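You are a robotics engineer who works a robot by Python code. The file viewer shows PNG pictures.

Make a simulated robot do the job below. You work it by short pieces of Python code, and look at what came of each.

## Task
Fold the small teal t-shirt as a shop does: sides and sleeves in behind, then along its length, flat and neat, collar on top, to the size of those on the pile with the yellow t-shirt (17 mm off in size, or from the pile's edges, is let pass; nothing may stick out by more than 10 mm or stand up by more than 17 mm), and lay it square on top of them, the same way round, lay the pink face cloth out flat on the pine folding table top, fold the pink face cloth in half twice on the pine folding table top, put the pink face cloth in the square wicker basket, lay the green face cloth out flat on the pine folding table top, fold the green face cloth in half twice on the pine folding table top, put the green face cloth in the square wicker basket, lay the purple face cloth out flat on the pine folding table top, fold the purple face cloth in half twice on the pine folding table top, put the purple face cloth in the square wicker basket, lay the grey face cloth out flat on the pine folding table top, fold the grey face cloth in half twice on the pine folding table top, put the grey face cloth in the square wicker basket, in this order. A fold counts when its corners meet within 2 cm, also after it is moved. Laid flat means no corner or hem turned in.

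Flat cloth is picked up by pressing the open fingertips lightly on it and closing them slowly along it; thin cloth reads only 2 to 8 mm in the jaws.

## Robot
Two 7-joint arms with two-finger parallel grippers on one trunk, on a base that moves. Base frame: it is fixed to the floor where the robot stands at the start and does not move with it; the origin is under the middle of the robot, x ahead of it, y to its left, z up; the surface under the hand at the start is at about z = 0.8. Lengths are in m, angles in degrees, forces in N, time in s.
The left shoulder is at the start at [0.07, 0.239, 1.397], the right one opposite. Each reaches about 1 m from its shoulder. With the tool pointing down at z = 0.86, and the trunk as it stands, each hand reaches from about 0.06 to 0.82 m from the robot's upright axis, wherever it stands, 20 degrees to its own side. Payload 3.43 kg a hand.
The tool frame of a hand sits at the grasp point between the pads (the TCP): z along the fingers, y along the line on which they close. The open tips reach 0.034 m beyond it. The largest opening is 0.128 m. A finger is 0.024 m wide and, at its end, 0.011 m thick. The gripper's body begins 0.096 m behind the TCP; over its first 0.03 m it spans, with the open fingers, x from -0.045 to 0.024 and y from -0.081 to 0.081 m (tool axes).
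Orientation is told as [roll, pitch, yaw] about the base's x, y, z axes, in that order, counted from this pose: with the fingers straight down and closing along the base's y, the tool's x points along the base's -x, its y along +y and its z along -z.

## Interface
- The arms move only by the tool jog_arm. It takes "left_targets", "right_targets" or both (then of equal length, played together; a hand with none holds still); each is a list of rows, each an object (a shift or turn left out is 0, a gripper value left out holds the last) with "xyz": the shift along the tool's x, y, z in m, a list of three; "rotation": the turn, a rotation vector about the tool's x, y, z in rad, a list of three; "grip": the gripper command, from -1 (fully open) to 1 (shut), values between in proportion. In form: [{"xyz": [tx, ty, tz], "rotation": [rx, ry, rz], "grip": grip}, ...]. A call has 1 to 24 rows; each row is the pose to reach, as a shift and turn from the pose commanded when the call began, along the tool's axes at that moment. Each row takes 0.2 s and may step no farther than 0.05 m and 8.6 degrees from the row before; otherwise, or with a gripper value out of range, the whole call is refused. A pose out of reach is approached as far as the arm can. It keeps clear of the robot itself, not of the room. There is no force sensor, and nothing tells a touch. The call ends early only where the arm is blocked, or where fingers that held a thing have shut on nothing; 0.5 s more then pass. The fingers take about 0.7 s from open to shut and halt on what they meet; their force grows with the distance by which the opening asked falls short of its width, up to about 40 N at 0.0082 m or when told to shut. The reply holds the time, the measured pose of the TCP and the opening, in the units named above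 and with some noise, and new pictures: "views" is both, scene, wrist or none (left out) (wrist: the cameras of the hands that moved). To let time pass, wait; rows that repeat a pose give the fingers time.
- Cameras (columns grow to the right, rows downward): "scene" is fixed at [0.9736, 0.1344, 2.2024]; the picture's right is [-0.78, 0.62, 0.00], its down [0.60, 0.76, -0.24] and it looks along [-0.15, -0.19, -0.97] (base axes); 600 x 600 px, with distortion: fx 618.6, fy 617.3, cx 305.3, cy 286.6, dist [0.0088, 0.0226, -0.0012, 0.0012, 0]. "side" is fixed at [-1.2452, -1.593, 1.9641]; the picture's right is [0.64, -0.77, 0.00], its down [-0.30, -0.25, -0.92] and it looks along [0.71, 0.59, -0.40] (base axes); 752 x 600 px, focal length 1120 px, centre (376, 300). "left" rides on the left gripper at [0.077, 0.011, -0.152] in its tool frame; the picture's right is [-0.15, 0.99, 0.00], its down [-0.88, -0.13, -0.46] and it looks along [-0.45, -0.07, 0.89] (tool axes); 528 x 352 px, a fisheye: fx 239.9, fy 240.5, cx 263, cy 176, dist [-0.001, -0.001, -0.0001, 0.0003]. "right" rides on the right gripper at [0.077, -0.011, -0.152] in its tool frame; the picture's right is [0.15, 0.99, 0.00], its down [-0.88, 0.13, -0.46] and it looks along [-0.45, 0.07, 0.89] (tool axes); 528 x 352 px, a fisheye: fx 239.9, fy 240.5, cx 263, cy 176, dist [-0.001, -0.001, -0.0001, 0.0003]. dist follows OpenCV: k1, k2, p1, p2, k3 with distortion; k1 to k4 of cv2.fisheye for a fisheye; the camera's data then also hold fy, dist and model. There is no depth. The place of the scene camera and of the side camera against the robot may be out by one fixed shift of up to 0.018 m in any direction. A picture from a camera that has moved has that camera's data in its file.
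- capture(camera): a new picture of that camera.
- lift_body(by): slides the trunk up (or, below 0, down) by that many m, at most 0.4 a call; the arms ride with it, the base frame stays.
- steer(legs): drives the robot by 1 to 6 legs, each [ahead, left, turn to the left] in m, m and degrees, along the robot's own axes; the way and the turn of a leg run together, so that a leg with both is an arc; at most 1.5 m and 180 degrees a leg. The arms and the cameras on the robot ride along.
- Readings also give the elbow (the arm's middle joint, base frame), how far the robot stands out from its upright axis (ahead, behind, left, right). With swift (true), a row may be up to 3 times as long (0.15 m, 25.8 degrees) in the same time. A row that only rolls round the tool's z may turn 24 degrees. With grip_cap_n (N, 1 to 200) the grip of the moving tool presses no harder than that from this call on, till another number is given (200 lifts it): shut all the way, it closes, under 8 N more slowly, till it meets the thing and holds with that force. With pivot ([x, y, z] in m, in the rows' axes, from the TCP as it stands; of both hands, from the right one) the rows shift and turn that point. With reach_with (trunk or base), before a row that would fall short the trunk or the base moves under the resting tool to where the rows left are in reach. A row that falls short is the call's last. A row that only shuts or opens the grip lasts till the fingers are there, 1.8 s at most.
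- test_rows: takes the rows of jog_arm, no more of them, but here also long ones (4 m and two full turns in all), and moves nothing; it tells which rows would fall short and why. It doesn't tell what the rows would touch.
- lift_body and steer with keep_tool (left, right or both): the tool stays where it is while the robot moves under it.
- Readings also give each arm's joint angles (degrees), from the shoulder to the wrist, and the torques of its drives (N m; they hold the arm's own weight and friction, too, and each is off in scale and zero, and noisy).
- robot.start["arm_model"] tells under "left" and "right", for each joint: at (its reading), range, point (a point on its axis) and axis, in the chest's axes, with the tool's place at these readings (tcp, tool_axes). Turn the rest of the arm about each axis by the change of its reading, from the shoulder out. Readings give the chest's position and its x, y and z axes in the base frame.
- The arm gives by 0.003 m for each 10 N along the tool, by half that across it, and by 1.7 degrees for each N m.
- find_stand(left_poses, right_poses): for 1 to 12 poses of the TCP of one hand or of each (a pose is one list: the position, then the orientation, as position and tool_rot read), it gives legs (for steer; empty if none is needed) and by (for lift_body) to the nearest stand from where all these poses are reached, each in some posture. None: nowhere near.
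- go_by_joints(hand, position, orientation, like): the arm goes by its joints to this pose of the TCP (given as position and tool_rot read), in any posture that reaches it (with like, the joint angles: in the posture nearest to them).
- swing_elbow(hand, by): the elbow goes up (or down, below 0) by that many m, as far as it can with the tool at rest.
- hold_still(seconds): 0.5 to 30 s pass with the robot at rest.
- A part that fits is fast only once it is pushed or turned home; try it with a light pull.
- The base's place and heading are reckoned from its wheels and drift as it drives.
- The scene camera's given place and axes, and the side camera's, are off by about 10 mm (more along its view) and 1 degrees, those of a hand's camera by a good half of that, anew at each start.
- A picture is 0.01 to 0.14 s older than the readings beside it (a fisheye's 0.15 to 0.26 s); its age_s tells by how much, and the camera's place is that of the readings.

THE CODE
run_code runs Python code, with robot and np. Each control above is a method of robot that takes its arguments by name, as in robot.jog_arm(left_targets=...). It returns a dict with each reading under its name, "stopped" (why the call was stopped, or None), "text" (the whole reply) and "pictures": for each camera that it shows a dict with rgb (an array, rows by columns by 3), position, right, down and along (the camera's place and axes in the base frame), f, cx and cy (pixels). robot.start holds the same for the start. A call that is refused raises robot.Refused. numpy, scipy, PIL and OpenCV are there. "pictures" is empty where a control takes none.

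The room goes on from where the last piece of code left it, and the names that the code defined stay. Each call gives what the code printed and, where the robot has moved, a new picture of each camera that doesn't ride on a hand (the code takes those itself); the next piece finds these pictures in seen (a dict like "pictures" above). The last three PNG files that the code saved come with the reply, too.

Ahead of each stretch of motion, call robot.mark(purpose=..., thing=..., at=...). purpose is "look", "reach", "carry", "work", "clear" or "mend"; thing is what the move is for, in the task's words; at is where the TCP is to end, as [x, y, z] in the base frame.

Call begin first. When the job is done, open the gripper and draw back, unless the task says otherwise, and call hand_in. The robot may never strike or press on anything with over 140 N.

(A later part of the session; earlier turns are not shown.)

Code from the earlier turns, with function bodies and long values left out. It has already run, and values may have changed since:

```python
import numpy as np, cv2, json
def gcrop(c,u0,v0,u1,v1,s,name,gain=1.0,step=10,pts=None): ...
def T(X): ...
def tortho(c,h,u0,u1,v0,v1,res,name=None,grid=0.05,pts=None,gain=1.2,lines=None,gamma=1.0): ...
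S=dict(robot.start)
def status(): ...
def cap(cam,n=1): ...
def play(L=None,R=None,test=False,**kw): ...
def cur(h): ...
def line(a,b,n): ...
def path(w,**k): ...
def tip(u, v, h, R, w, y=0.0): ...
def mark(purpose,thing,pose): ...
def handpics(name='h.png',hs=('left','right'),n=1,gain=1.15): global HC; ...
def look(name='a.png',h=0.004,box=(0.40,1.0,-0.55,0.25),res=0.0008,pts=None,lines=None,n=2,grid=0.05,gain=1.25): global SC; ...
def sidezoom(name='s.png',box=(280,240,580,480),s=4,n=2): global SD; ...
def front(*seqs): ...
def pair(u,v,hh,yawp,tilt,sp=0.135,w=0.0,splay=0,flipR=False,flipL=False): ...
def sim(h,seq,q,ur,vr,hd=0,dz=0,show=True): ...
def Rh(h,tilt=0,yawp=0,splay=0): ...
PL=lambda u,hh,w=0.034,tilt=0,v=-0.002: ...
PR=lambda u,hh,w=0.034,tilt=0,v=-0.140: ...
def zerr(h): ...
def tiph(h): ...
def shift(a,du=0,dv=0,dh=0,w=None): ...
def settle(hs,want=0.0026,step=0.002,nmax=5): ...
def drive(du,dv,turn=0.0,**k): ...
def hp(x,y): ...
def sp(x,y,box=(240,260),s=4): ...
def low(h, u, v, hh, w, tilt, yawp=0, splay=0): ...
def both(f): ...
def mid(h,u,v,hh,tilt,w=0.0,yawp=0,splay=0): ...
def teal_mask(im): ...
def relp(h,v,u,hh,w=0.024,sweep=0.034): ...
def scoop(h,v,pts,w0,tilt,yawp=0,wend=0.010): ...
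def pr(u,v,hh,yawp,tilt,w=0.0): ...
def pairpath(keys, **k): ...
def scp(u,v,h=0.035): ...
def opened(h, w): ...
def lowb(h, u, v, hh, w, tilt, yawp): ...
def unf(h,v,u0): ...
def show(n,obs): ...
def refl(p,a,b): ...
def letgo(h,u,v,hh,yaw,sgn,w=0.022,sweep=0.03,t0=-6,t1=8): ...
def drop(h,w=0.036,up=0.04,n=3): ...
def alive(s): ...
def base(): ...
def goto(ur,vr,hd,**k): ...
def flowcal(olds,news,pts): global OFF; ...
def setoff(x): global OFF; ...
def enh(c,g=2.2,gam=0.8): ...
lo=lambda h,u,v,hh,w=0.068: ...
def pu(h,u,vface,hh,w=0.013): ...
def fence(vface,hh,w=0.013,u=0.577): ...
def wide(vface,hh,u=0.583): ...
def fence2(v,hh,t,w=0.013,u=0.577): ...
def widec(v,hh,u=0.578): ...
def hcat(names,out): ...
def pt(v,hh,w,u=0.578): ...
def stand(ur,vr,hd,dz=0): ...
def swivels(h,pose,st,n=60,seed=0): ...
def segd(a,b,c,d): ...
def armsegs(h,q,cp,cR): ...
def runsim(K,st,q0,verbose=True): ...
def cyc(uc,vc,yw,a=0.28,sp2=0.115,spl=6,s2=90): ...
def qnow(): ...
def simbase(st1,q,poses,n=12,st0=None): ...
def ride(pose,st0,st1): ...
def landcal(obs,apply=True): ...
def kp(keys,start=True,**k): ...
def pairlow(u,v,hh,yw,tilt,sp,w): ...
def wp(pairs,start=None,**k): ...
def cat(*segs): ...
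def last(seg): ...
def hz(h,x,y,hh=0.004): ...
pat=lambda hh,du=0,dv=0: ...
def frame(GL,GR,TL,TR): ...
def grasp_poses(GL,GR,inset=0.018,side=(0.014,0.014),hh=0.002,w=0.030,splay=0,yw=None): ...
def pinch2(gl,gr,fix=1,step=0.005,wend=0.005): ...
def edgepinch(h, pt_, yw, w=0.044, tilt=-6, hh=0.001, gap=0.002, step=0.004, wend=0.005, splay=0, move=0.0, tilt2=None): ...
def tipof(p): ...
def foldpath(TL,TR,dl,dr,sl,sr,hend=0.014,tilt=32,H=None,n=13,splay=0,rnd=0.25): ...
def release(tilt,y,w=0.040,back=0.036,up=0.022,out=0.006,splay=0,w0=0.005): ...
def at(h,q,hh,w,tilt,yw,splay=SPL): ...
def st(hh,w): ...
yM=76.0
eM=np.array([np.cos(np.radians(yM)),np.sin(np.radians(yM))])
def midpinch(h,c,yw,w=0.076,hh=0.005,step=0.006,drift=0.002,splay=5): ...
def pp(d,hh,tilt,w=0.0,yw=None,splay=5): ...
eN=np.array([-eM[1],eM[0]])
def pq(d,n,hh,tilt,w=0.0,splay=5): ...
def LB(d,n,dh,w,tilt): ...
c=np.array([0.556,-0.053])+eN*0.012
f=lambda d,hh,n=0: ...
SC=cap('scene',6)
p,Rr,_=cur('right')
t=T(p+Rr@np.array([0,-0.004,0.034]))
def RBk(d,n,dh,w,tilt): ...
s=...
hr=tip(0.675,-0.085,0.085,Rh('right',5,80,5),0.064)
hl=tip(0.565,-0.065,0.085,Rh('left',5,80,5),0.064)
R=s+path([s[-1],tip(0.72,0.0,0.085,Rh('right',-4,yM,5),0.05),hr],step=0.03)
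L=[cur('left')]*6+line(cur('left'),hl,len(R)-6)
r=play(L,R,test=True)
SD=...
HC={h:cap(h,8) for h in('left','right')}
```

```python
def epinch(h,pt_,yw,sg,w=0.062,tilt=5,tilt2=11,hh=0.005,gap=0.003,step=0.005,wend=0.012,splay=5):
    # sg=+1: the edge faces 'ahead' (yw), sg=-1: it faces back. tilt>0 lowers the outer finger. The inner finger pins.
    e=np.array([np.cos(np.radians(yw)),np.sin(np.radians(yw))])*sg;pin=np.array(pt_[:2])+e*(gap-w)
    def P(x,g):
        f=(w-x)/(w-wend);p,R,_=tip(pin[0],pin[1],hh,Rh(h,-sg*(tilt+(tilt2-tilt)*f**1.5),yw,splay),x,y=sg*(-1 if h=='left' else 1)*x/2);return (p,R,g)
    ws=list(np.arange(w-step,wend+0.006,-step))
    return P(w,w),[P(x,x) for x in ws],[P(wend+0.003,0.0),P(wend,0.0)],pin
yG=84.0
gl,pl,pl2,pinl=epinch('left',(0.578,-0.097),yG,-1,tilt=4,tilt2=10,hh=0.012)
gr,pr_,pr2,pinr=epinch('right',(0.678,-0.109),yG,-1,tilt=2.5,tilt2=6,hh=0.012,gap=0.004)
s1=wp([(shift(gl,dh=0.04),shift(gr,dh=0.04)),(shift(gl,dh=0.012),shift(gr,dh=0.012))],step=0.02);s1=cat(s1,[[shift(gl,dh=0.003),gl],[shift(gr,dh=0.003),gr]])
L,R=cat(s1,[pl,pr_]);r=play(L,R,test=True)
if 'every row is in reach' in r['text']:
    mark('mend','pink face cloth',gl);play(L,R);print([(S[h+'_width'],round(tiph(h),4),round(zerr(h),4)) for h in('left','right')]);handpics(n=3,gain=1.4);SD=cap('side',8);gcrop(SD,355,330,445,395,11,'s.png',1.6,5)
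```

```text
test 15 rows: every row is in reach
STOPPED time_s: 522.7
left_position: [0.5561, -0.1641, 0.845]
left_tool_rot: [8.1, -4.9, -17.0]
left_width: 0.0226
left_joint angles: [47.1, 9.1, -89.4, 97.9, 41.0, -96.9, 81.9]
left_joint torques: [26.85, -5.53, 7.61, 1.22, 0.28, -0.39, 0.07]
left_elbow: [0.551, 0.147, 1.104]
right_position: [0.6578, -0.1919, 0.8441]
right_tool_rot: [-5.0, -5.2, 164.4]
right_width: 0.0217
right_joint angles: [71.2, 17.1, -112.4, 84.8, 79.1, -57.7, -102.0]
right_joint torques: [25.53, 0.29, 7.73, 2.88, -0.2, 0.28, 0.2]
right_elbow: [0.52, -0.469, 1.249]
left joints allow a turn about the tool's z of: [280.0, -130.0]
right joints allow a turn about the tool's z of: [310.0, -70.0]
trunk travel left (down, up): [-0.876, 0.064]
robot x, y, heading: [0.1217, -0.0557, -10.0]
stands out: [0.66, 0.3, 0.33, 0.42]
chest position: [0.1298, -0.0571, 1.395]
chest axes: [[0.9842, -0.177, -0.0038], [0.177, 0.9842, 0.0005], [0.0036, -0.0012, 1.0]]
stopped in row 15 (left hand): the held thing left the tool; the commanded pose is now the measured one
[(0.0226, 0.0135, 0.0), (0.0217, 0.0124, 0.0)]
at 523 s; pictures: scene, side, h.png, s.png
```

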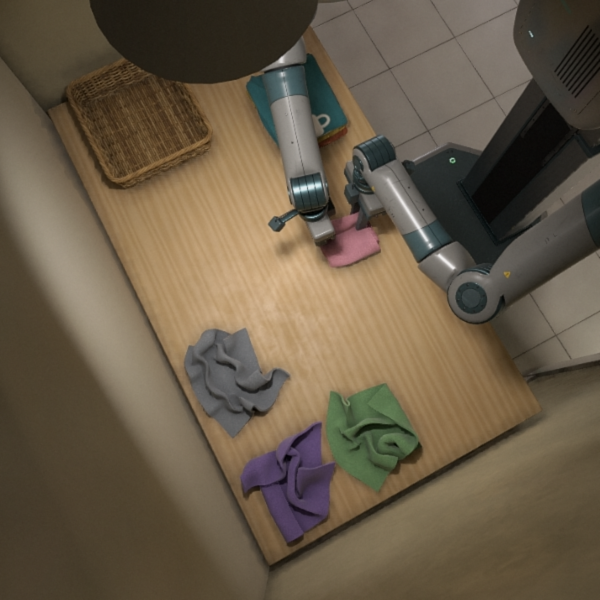

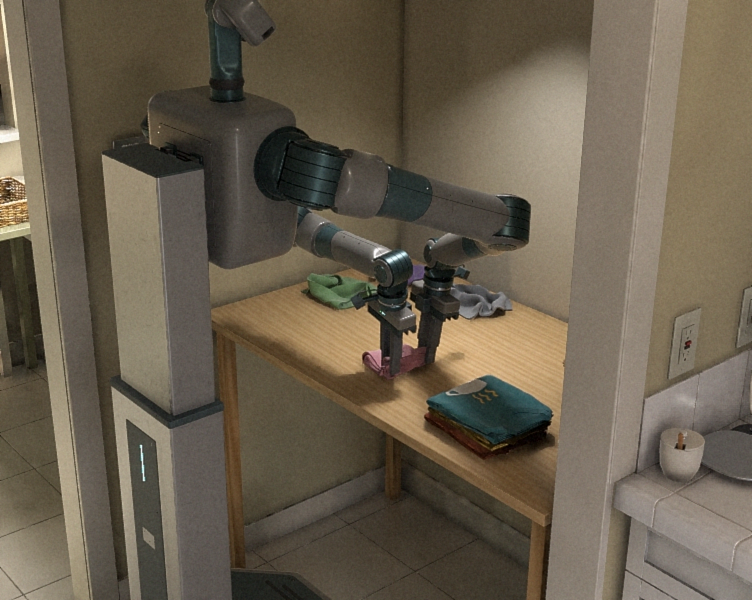

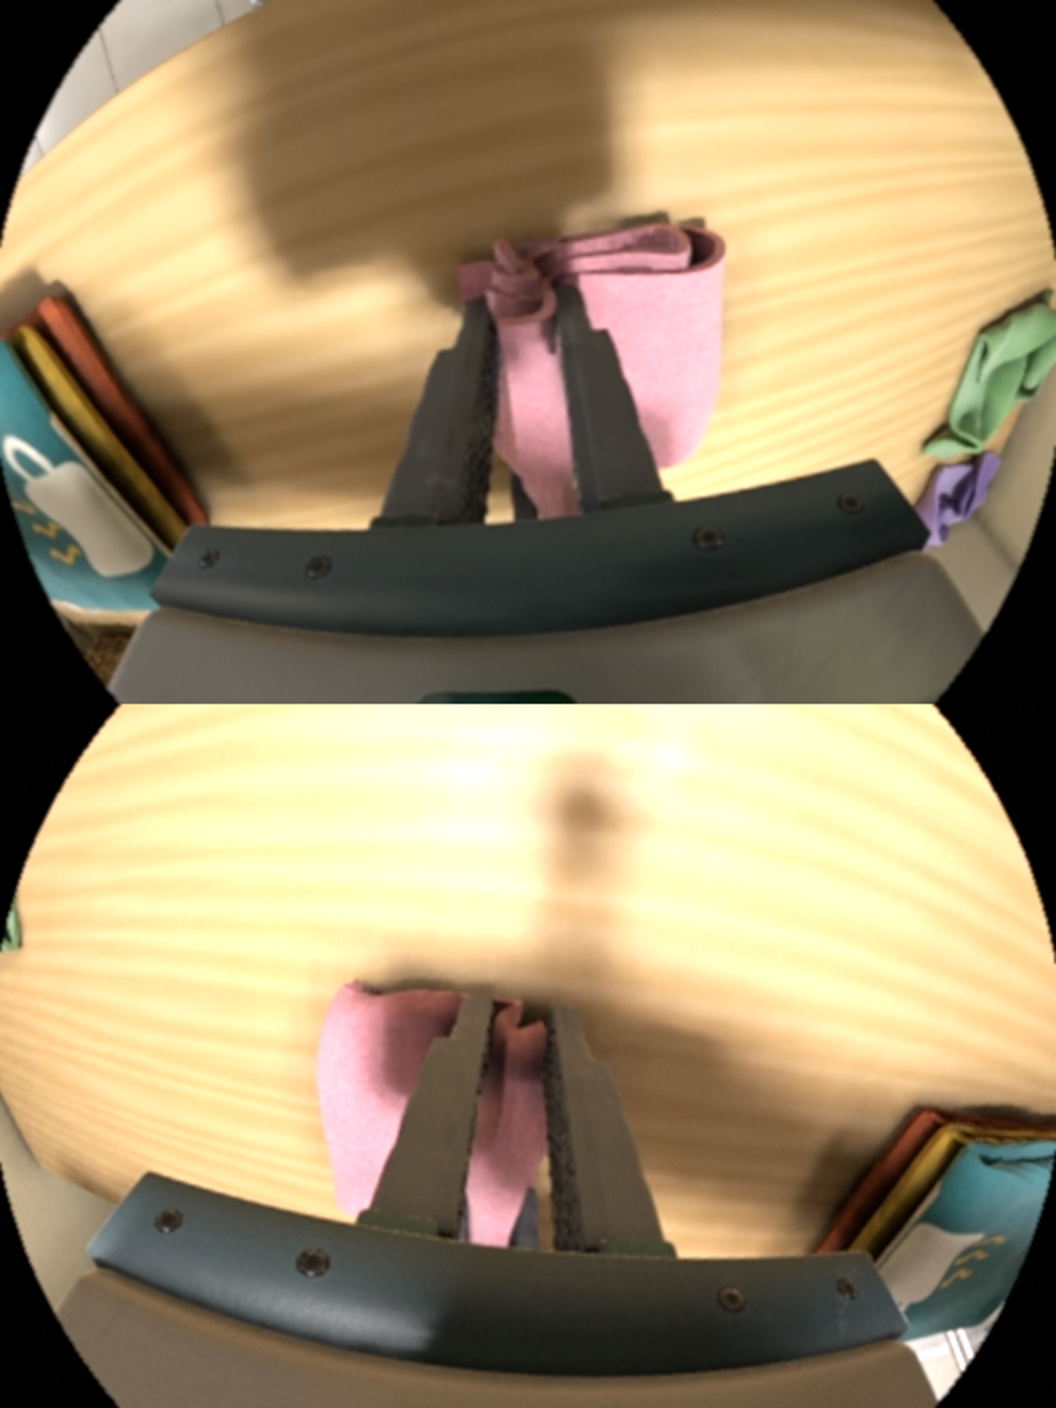

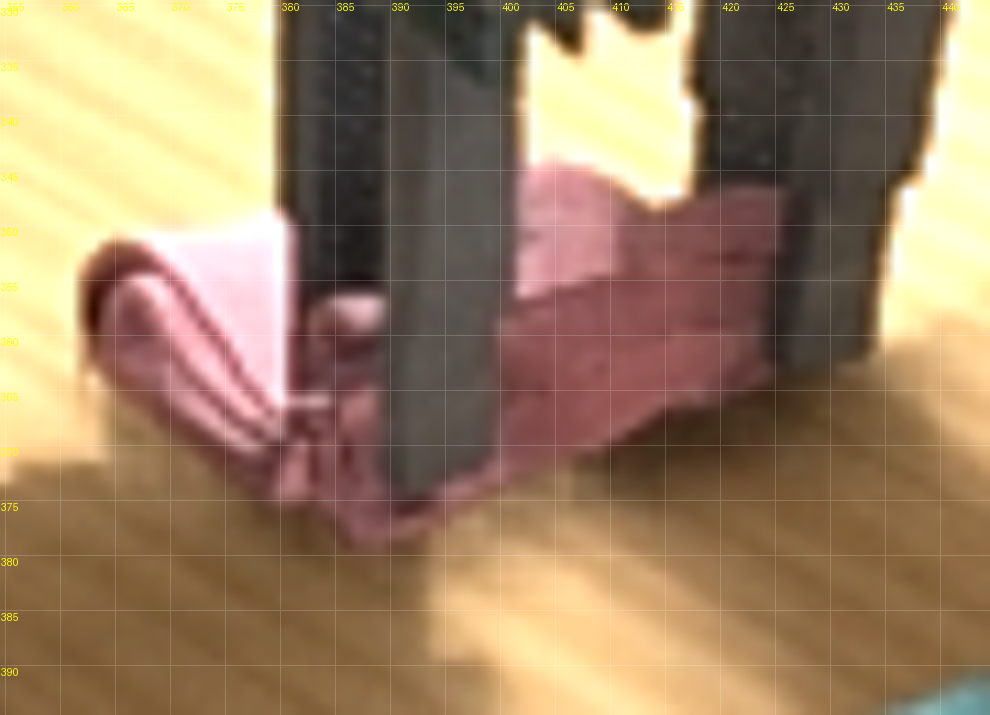

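```python
eG=np.array([np.cos(np.radians(yG)),np.sin(np.radians(yG))])
seq=[]
for h in('left','right'):
    a=cur(h);f=lambda d,dh,w: shift(a,du=eG[0]*d,dv=eG[1]*d,dh=dh,w=w)
    seq.append([f(0.001,0.002,0.018),f(0.003,0.005,0.0),f(0.004,0.007,0.0),f(0.004,0.0085,0.0),f(0.004,0.010,0.0),f(0.004,0.0115,0.0),f(0.004,0.013,0.0),f(0.003,0.022,0.0),f(0.002,0.035,0.0)])
play(*seq,grip_cap_n=8);status();handpics(n=3,gain=1.4);SD=cap('side',8);gcrop(SD,355,320,445,395,11,'s.png',1.6,5)
```

```text
left tcp [ 0.5819 -0.0535  0.0812] err [ 0.6  0.5 -0.8] ori [-7.1  7.3 -5.8] w 0.0177 elbow [0.53 0.25 0.32] q [49, 10, -87, 102, 43, -101, 83]
right tcp [ 0.6869 -0.0633  0.0804] err [ 0.6  0.3 -0.7] ori [174.5   5.5   4.9] w 0.0145 elbow [ 0.6  -0.37  0.47] q [74, 18, -111, 89, 80, -60, -100]
t 525.2 stopped None chest z 1.3951
at 525 s; pictures: scene, side, h.png, s.png
```

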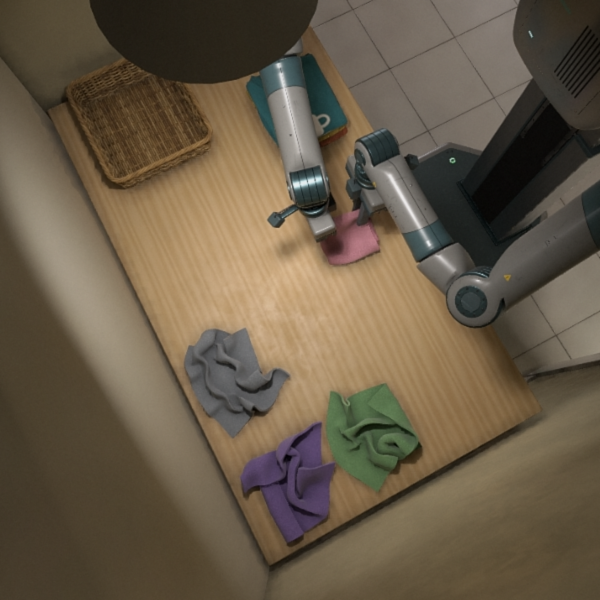

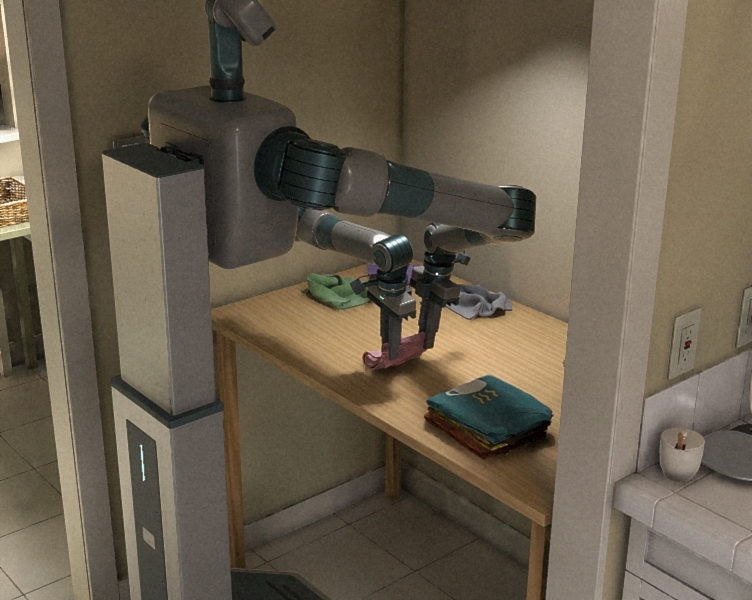

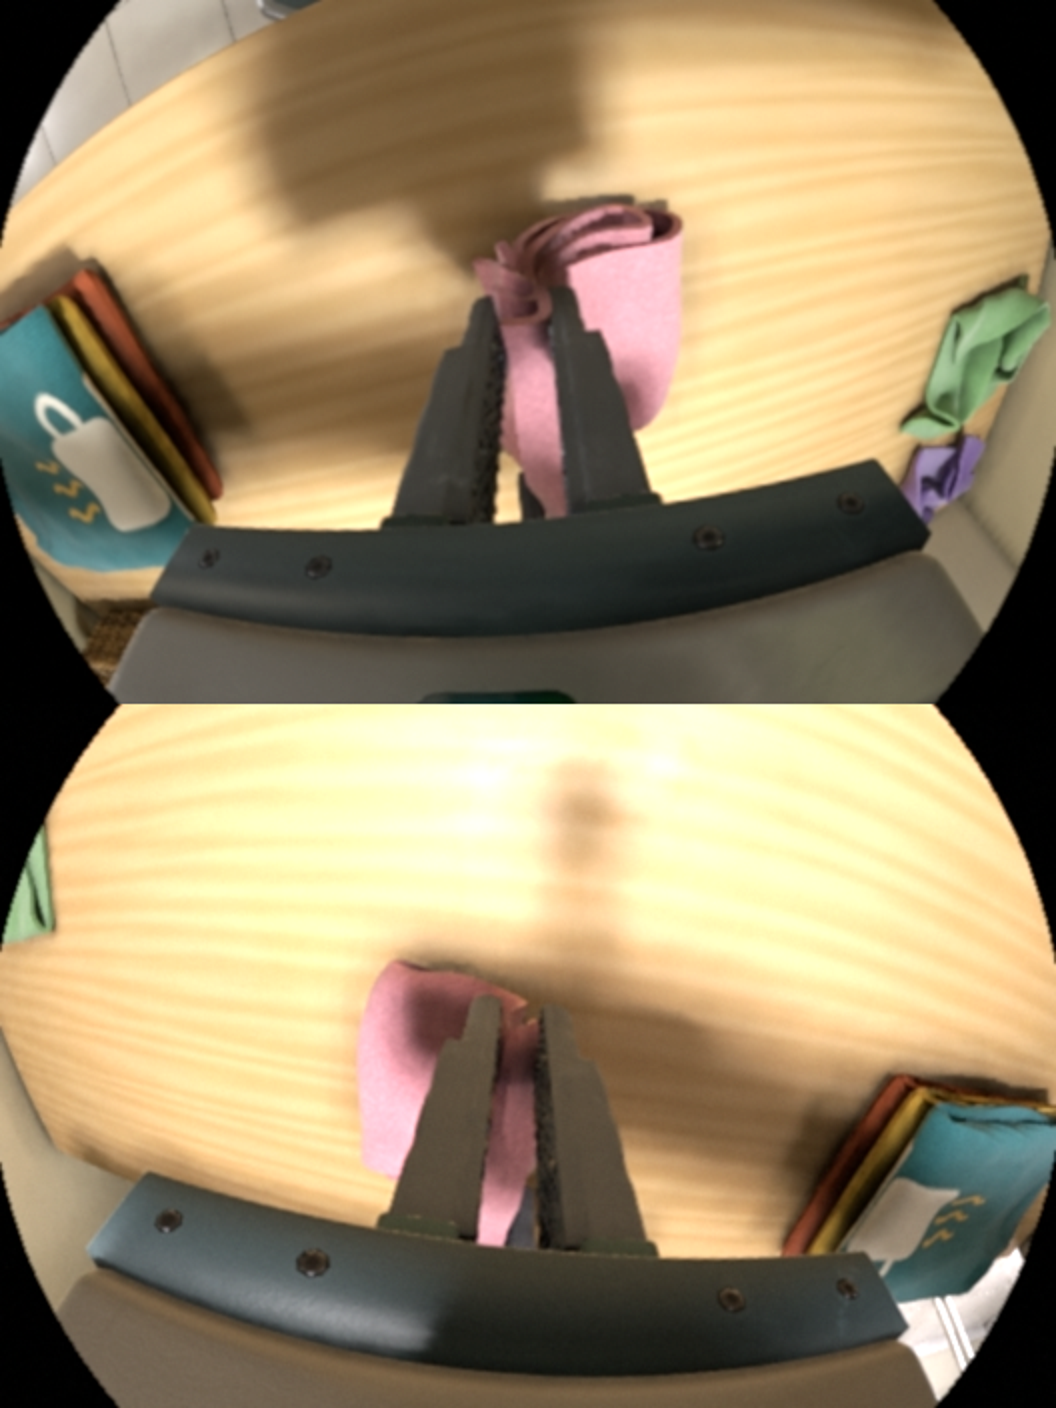

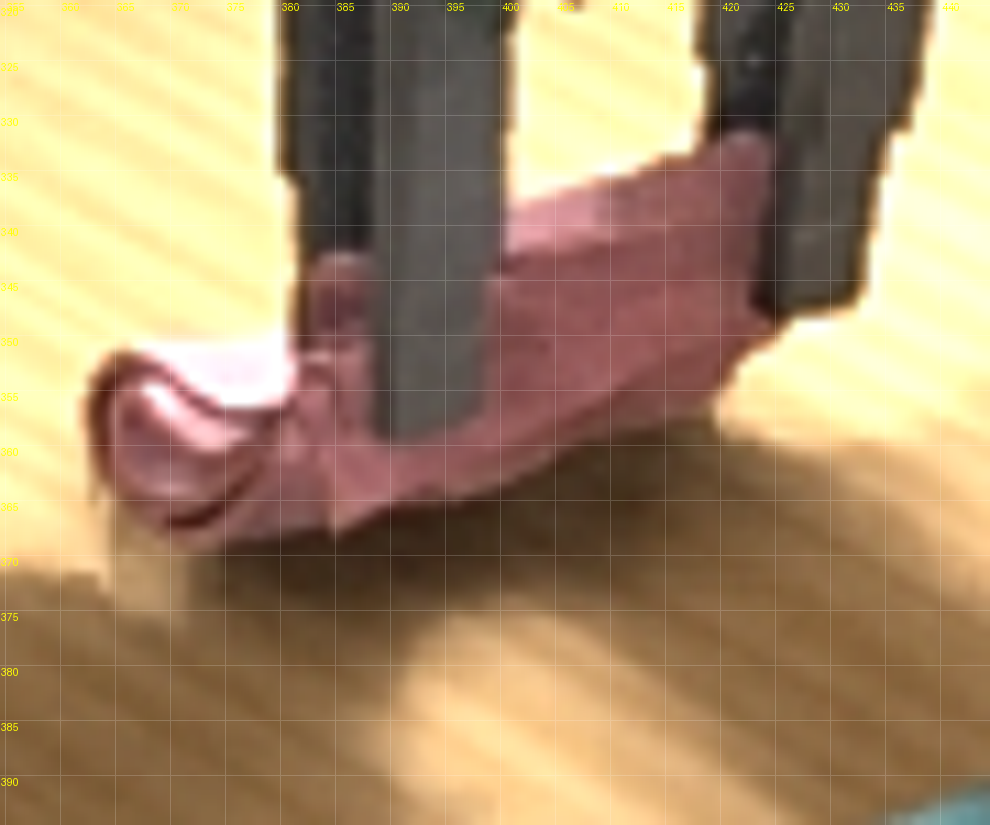

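```python
seq=[[shift(cur(h),dh=d) for d in(0.003,0.006,0.010,0.014,0.018)] for h in('left','right')]
play(*seq,grip_cap_n=200);status();handpics(n=3,gain=1.4);SD=cap('side',8);gcrop(SD,355,315,445,390,11,'s.png',1.6,5)
```

```text
left tcp [ 0.5819 -0.0536  0.0992] err [ 0.6  0.4 -0.8] ori [-7.1  7.3 -5.7] w 0.0142 elbow [0.54 0.25 0.32] q [50, 10, -86, 104, 44, -103, 83]
right tcp [ 0.6866 -0.0631  0.0984] err [ 0.3  0.5 -0.7] ori [174.4   5.6   4.8] w 0.0099 elbow [ 0.61 -0.37  0.48] q [75, 19, -110, 91, 81, -62, -100]
t 526.9 stopped None chest z 1.3951
at 527 s; pictures: scene, side, h.png, s.png
```

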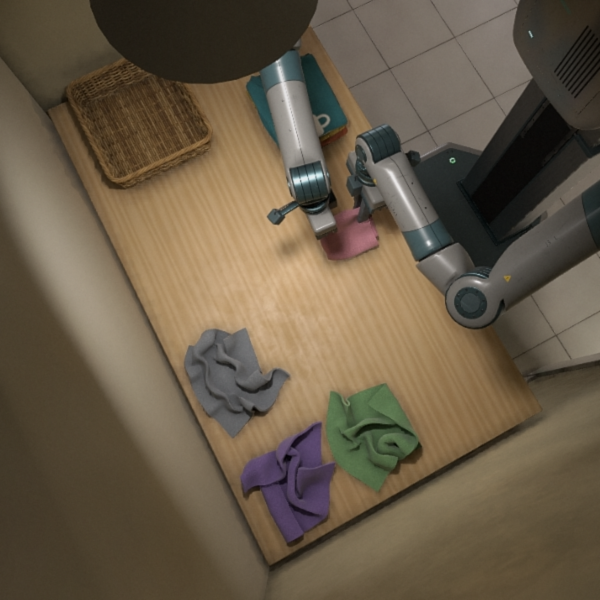

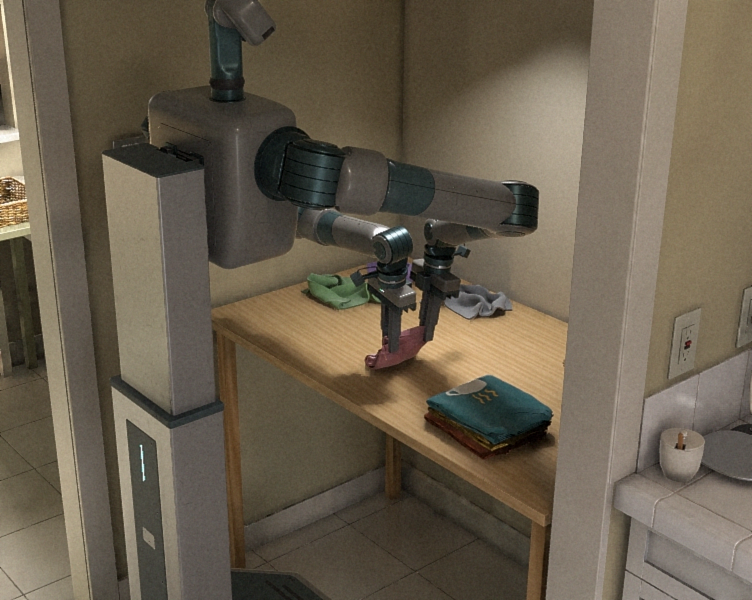

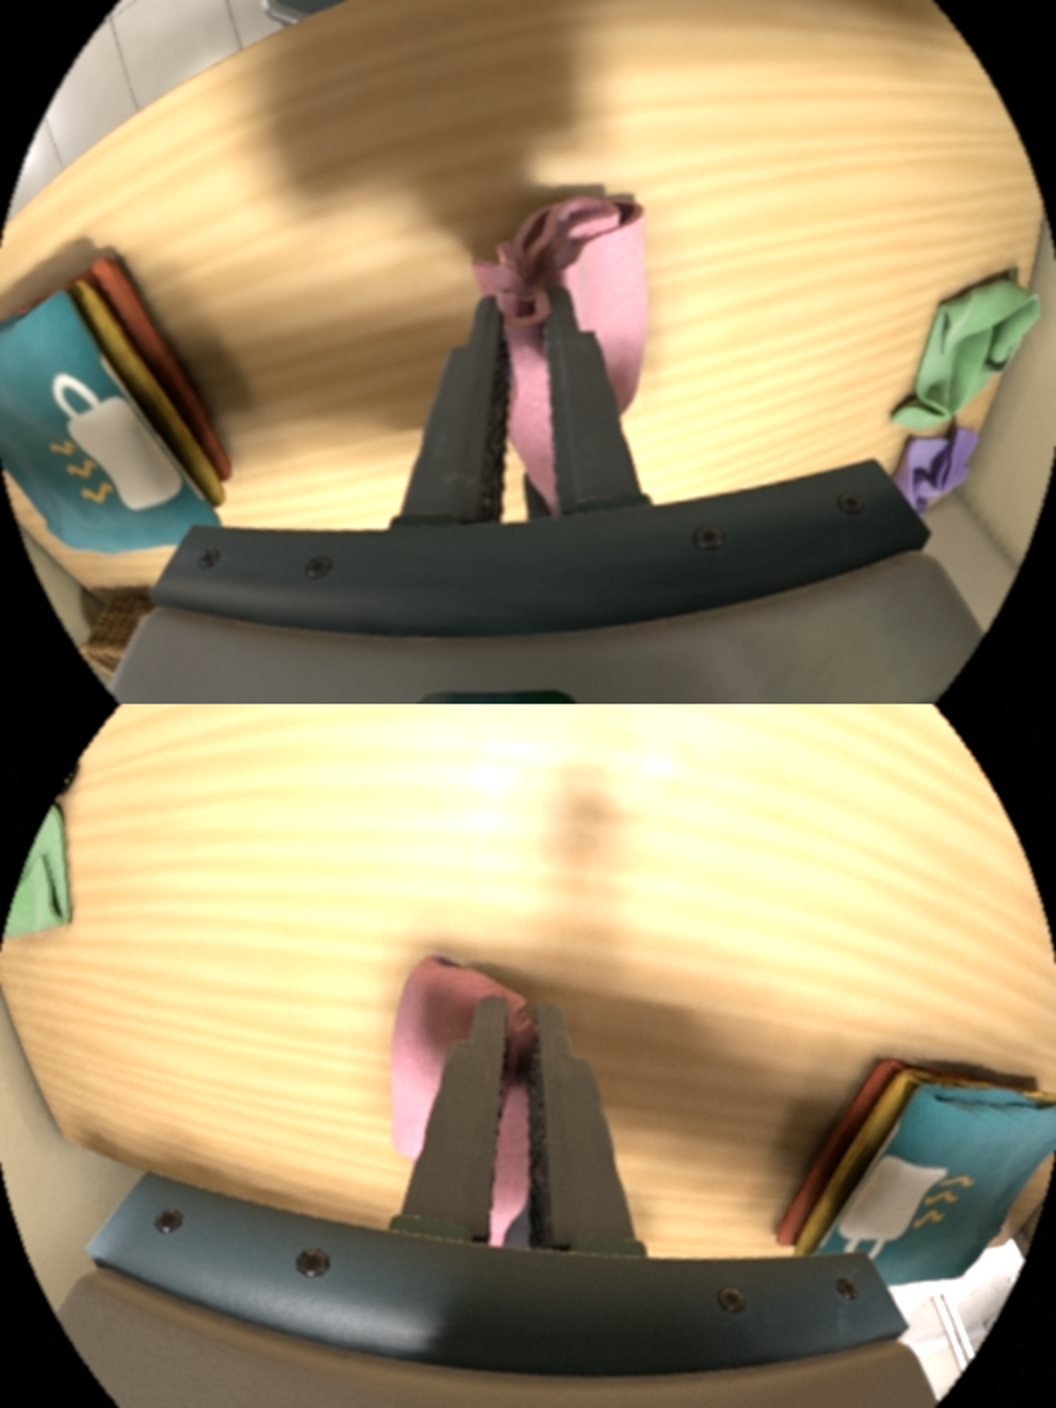

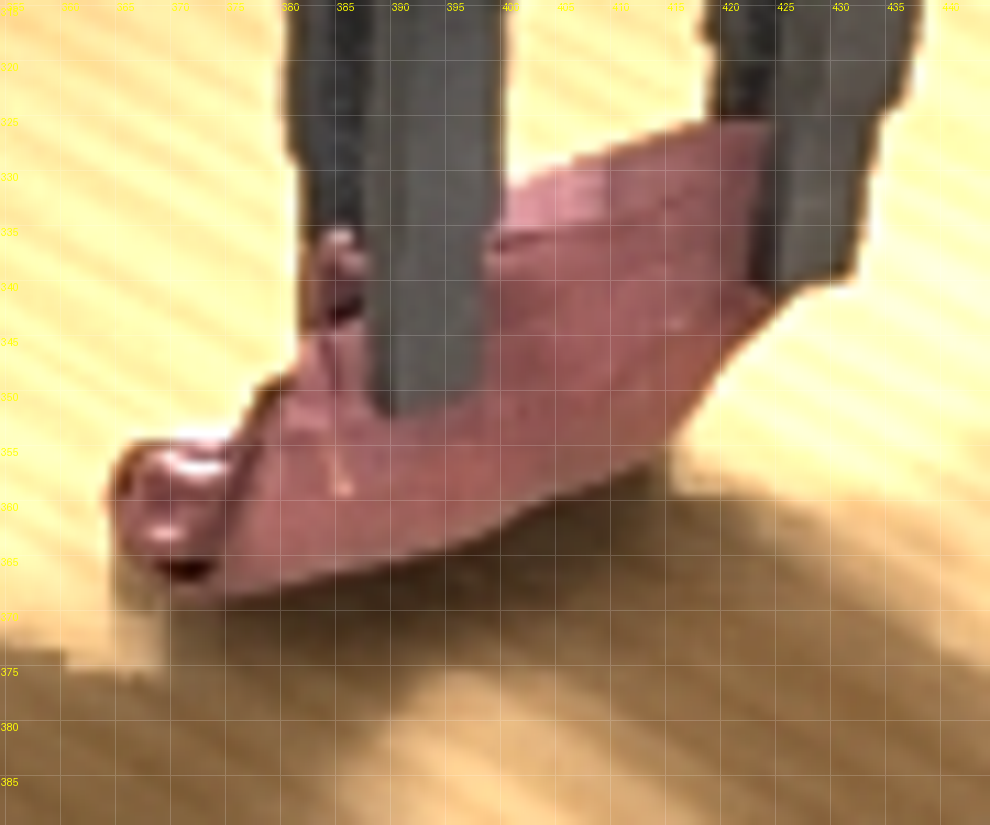

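```python
seq=[]
for h,pin in(('left',pinl),('right',pinr)):
    P=lambda d,hh,w,tl: at(h,pin-eG*d,hh,w,tl,yG,5)
    s=path([cur(h),P(0.022,0.035,0.0,10),P(0.032,0.019,0.0,10)],step=0.02)
    s+=[P(0.036,0.019,0.024,9),P(0.044,0.019,0.040,7),P(0.052,0.019,0.056,5),P(0.056,0.021,0.066,4),P(0.056,0.035,0.068,3),P(0.056,0.06,0.066,2),P(0.056,0.075,0.06,0)]
    seq.append(s)
n=max(map(len,seq));seq=front(*seq)
r=play(*seq,test=True)
if 'every row is in reach' in r['text']:
    mark('mend','pink face cloth',seq[0][-1]);play(*seq);status();handpics(n=4,gain=1.3);SD=cap('side',8);gcrop(SD,360,335,450,400,11,'s.png',1.4,5)
```

```text
test 11 rows: every row is in reach
left tcp [ 0.5754 -0.0933  0.1077] err [-0.   0.4 -1.2] ori [-5.9 -0.6 -5.2] w 0.0597 elbow [0.53 0.25 0.31] q [48, 9, -84, 105, 44, -98, 84]
right tcp [ 0.6816 -0.1071  0.1082] err [ 0.4  0.2 -0.7] ori [173.9   0.5   5.2] w 0.06 elbow [ 0.6 -0.4  0.5] q [78, 22, -112, 94, 81, -65, -98]
t 530.3 stopped None chest z 1.3961
at 530 s; pictures: scene, side, h.png, s.png
```

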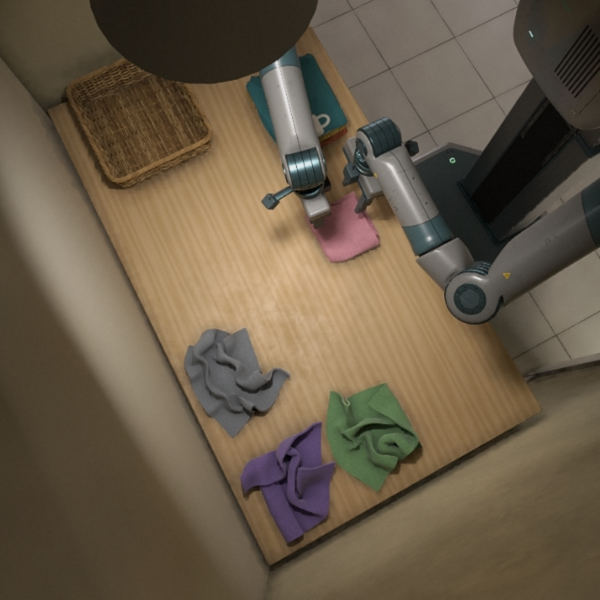

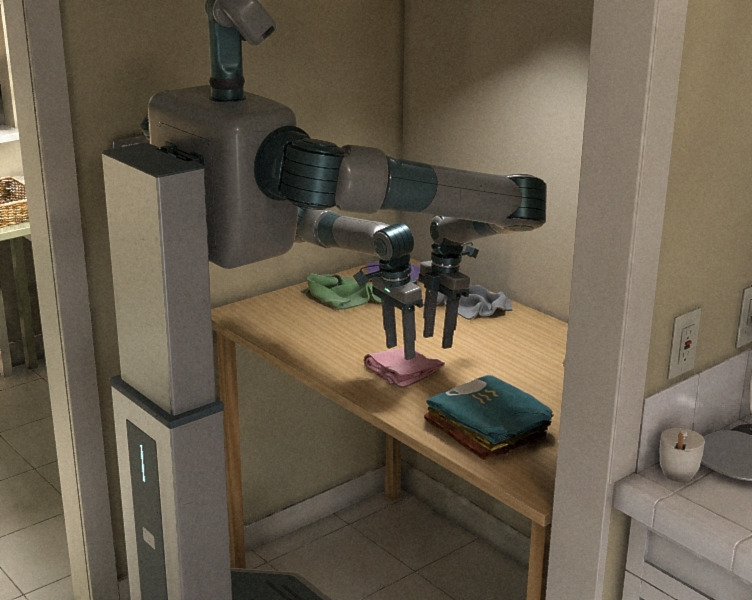

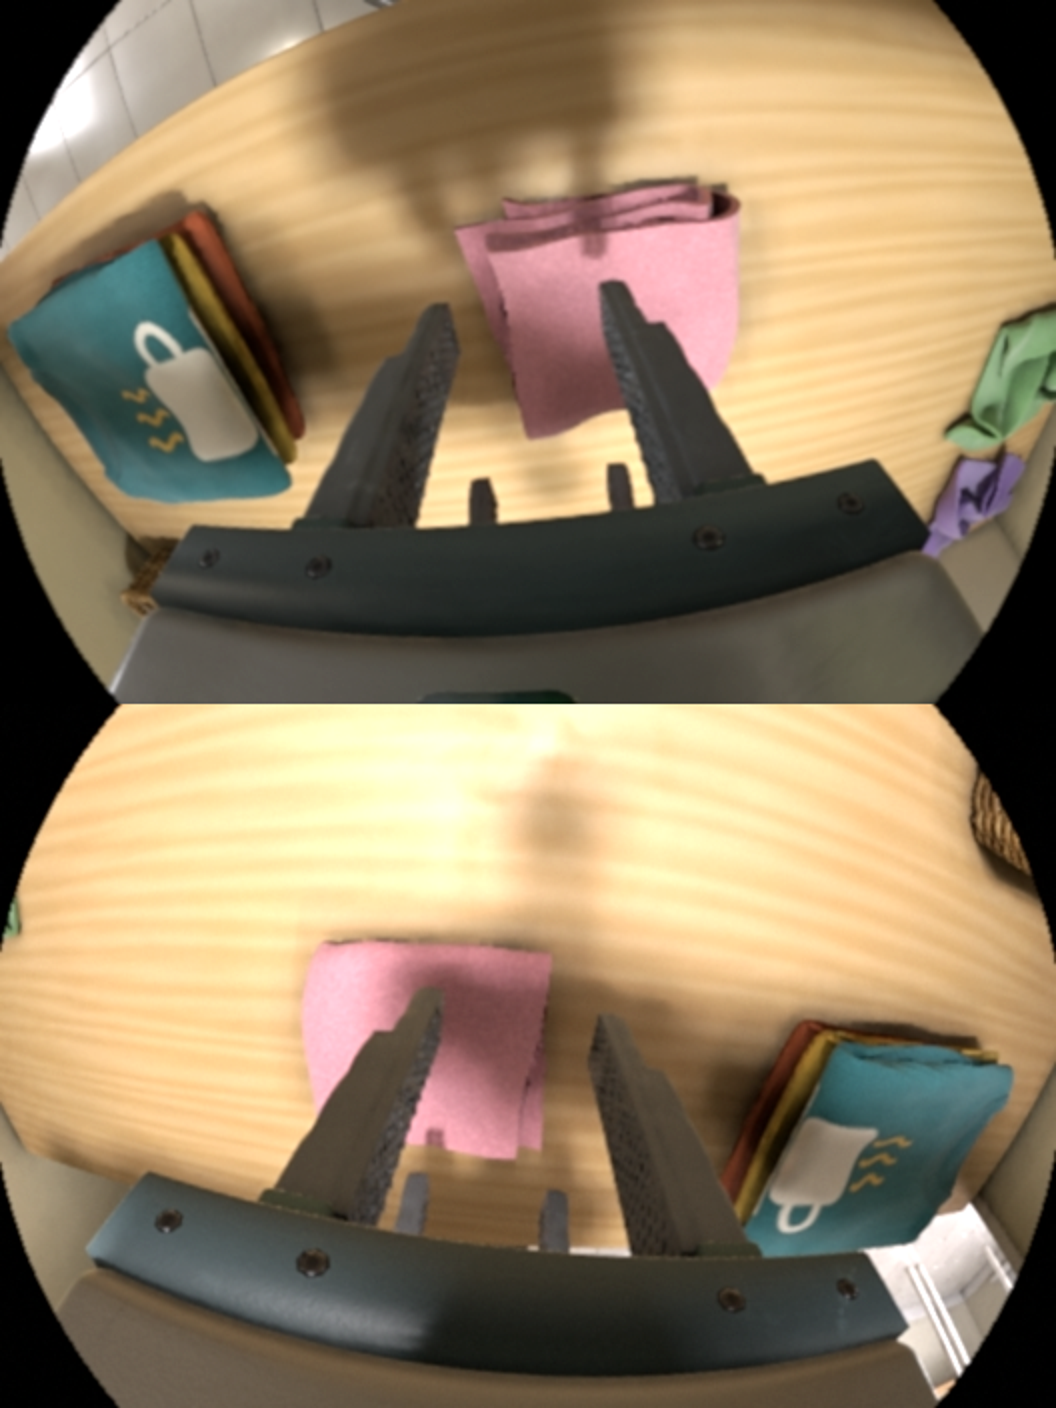

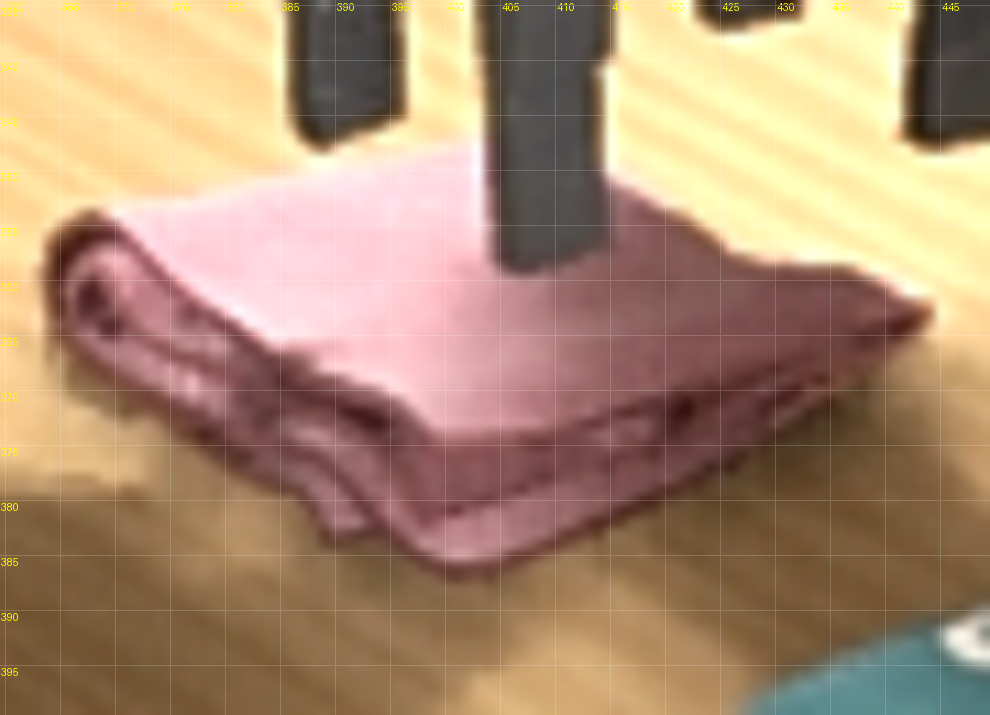

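```python
import time
names=['cap','proj','ray','onz','onu','show','tortho','look','handpics','hz','tipzoom','sidezoom','scp','gcrop','status','cur','meas','zerr','tiph','tipof','base','goto','landcal','setoff','Rt','Rh','tip','at','low','pair','pairlow','shift','line','lerp','path','paths','wp','kp','cat','last','front','gfold','frame','edgepinch','epinch','foldpath','release','play','mark','predict','ride','stand','simbase','runsim','swivels','qnow']
status()
```

```text
left tcp [ 0.5754 -0.0933  0.1077] err [-0.   0.4 -1.2] ori [-5.9 -0.6 -5.2] w 0.0597 elbow [0.53 0.25 0.31] q [48, 9, -84, 105, 44, -98, 84]
right tcp [ 0.6816 -0.1071  0.1082] err [ 0.4  0.2 -0.7] ori [173.9   0.5   5.2] w 0.06 elbow [ 0.6 -0.4  0.5] q [78, 22, -112, 94, 81, -65, -98]
t 530.3 stopped None chest z 1.3961
at 530 s; pictures: none, as the robot has not moved
```

```python
handpics('h.png',n=2)
look('a.png',box=(0.40,1.14,-0.68,0.55),res=0.0012)
sidezoom('s.png')
```

```text
at 530 s; pictures: h.png, a.png, s.png
```

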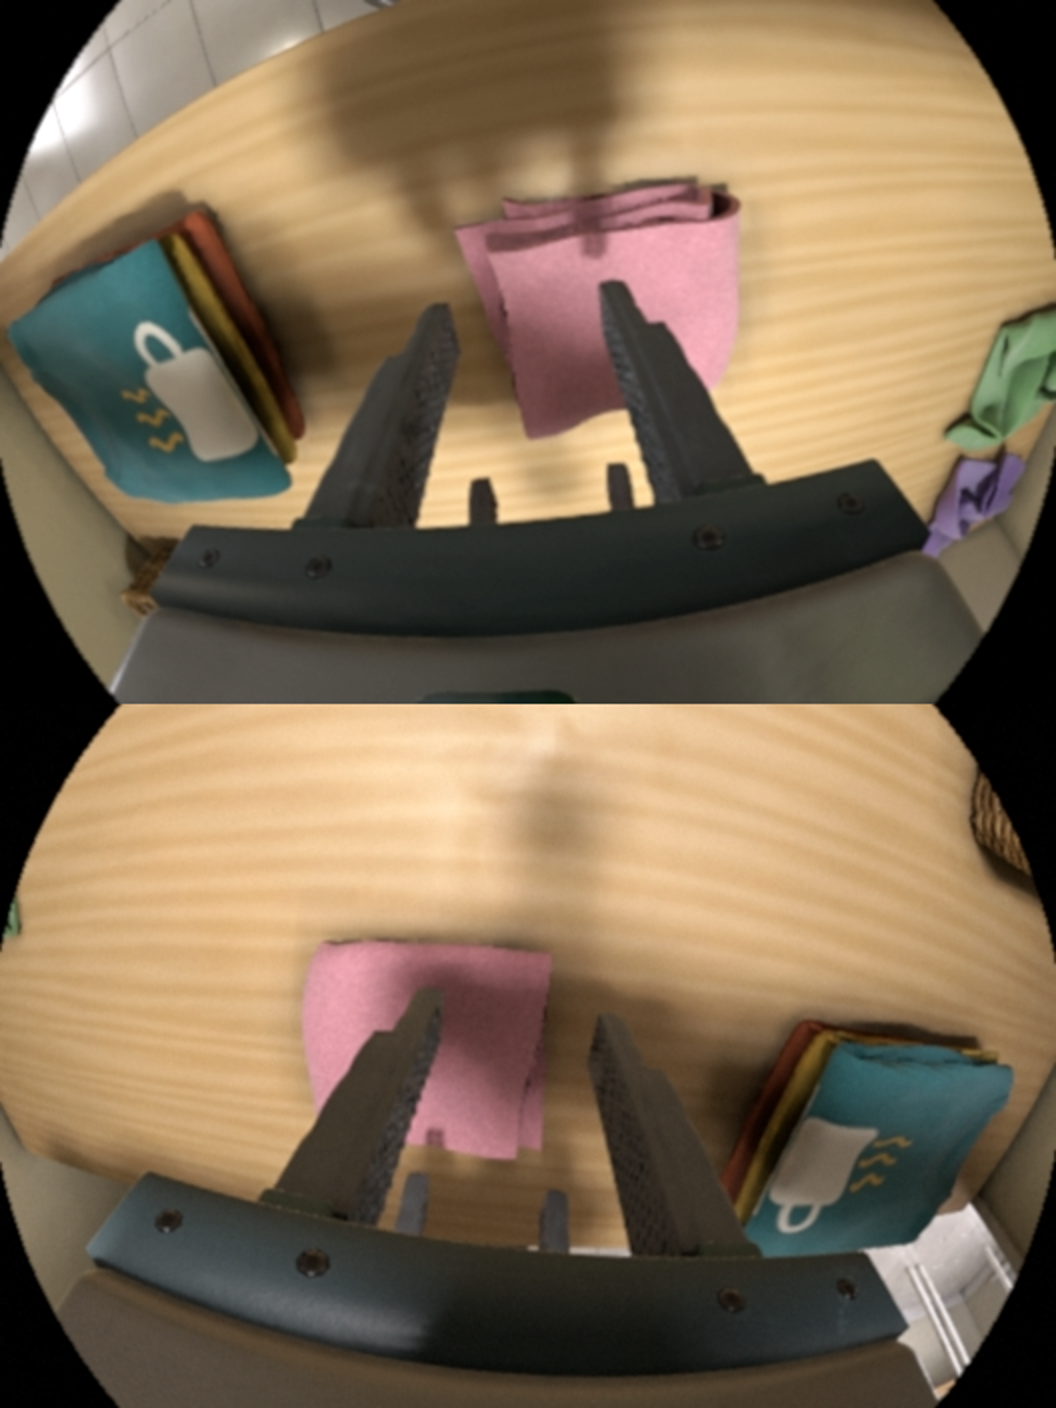

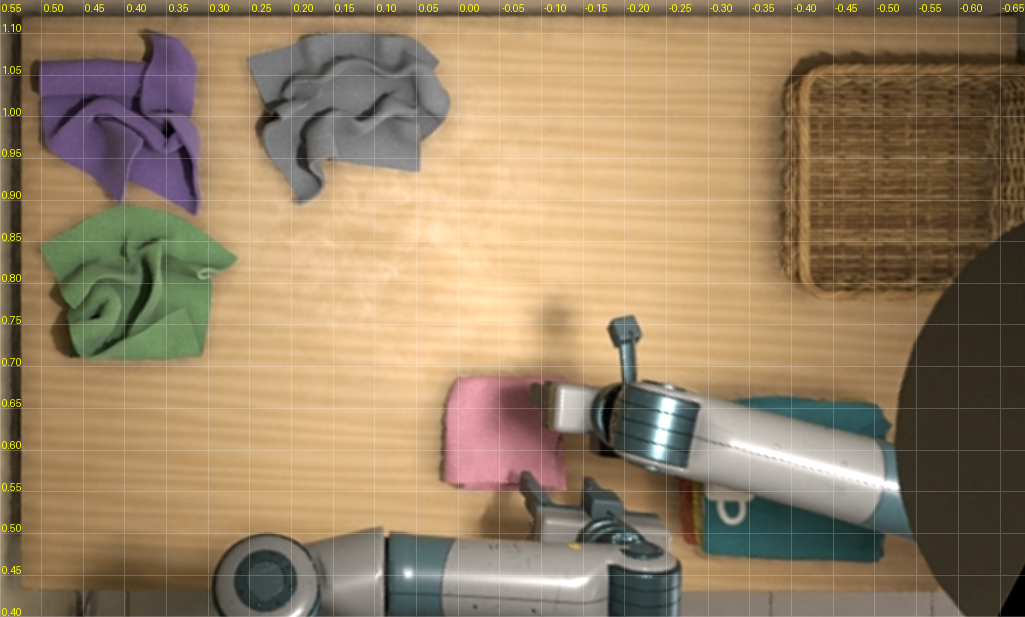

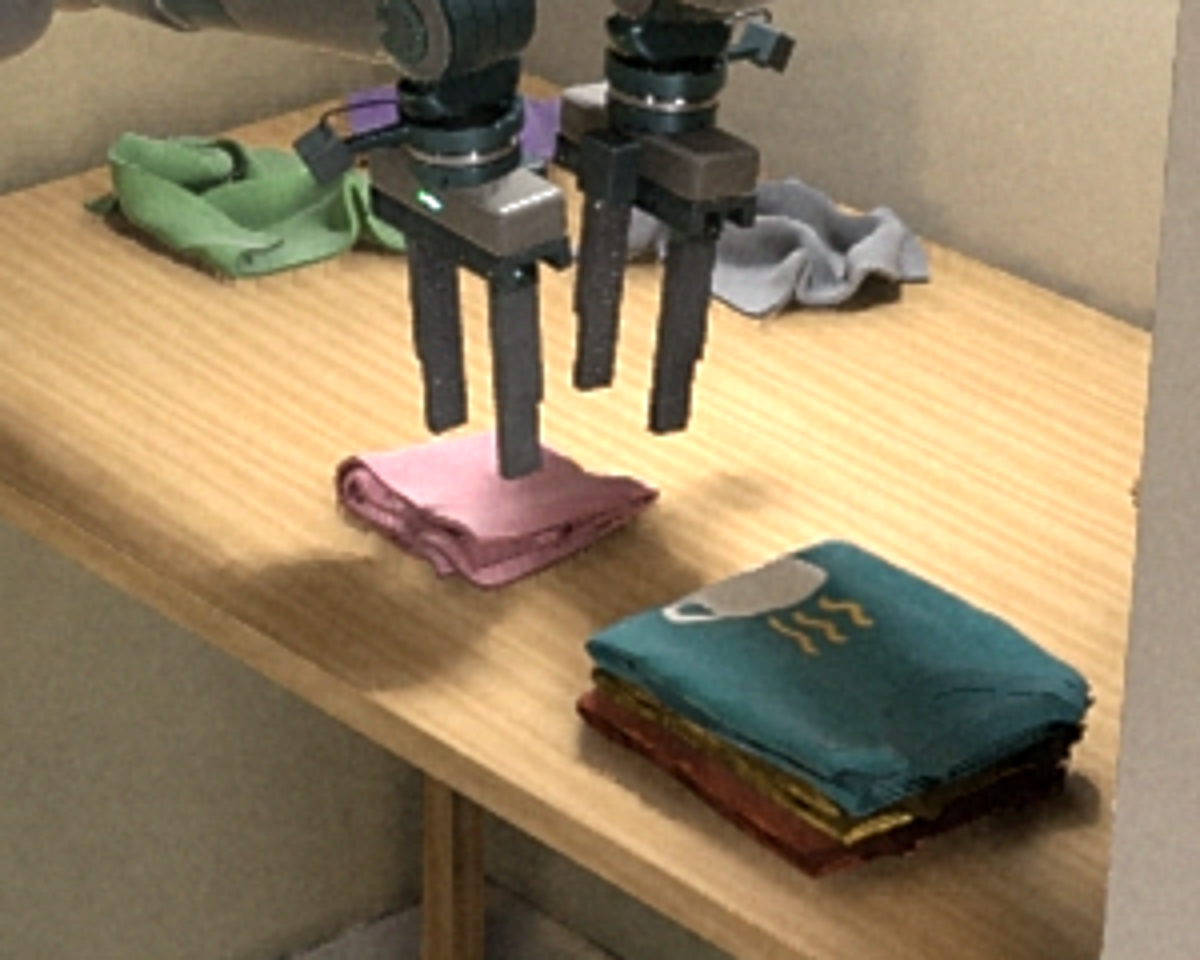

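```python
HC={h:cap(h,4) for h in('left','right')}
gcrop(HC['left'],215,75,385,230,7,'a.png',1.2,10)
SD=cap('side',6);gcrop(SD,355,340,455,400,12,'s.png',1.35,0)
gcrop(HC['right'],140,105,290,235,8,'b.png',1.2,10)
```

```text
at 530 s; pictures: a.png, s.png, b.png
```

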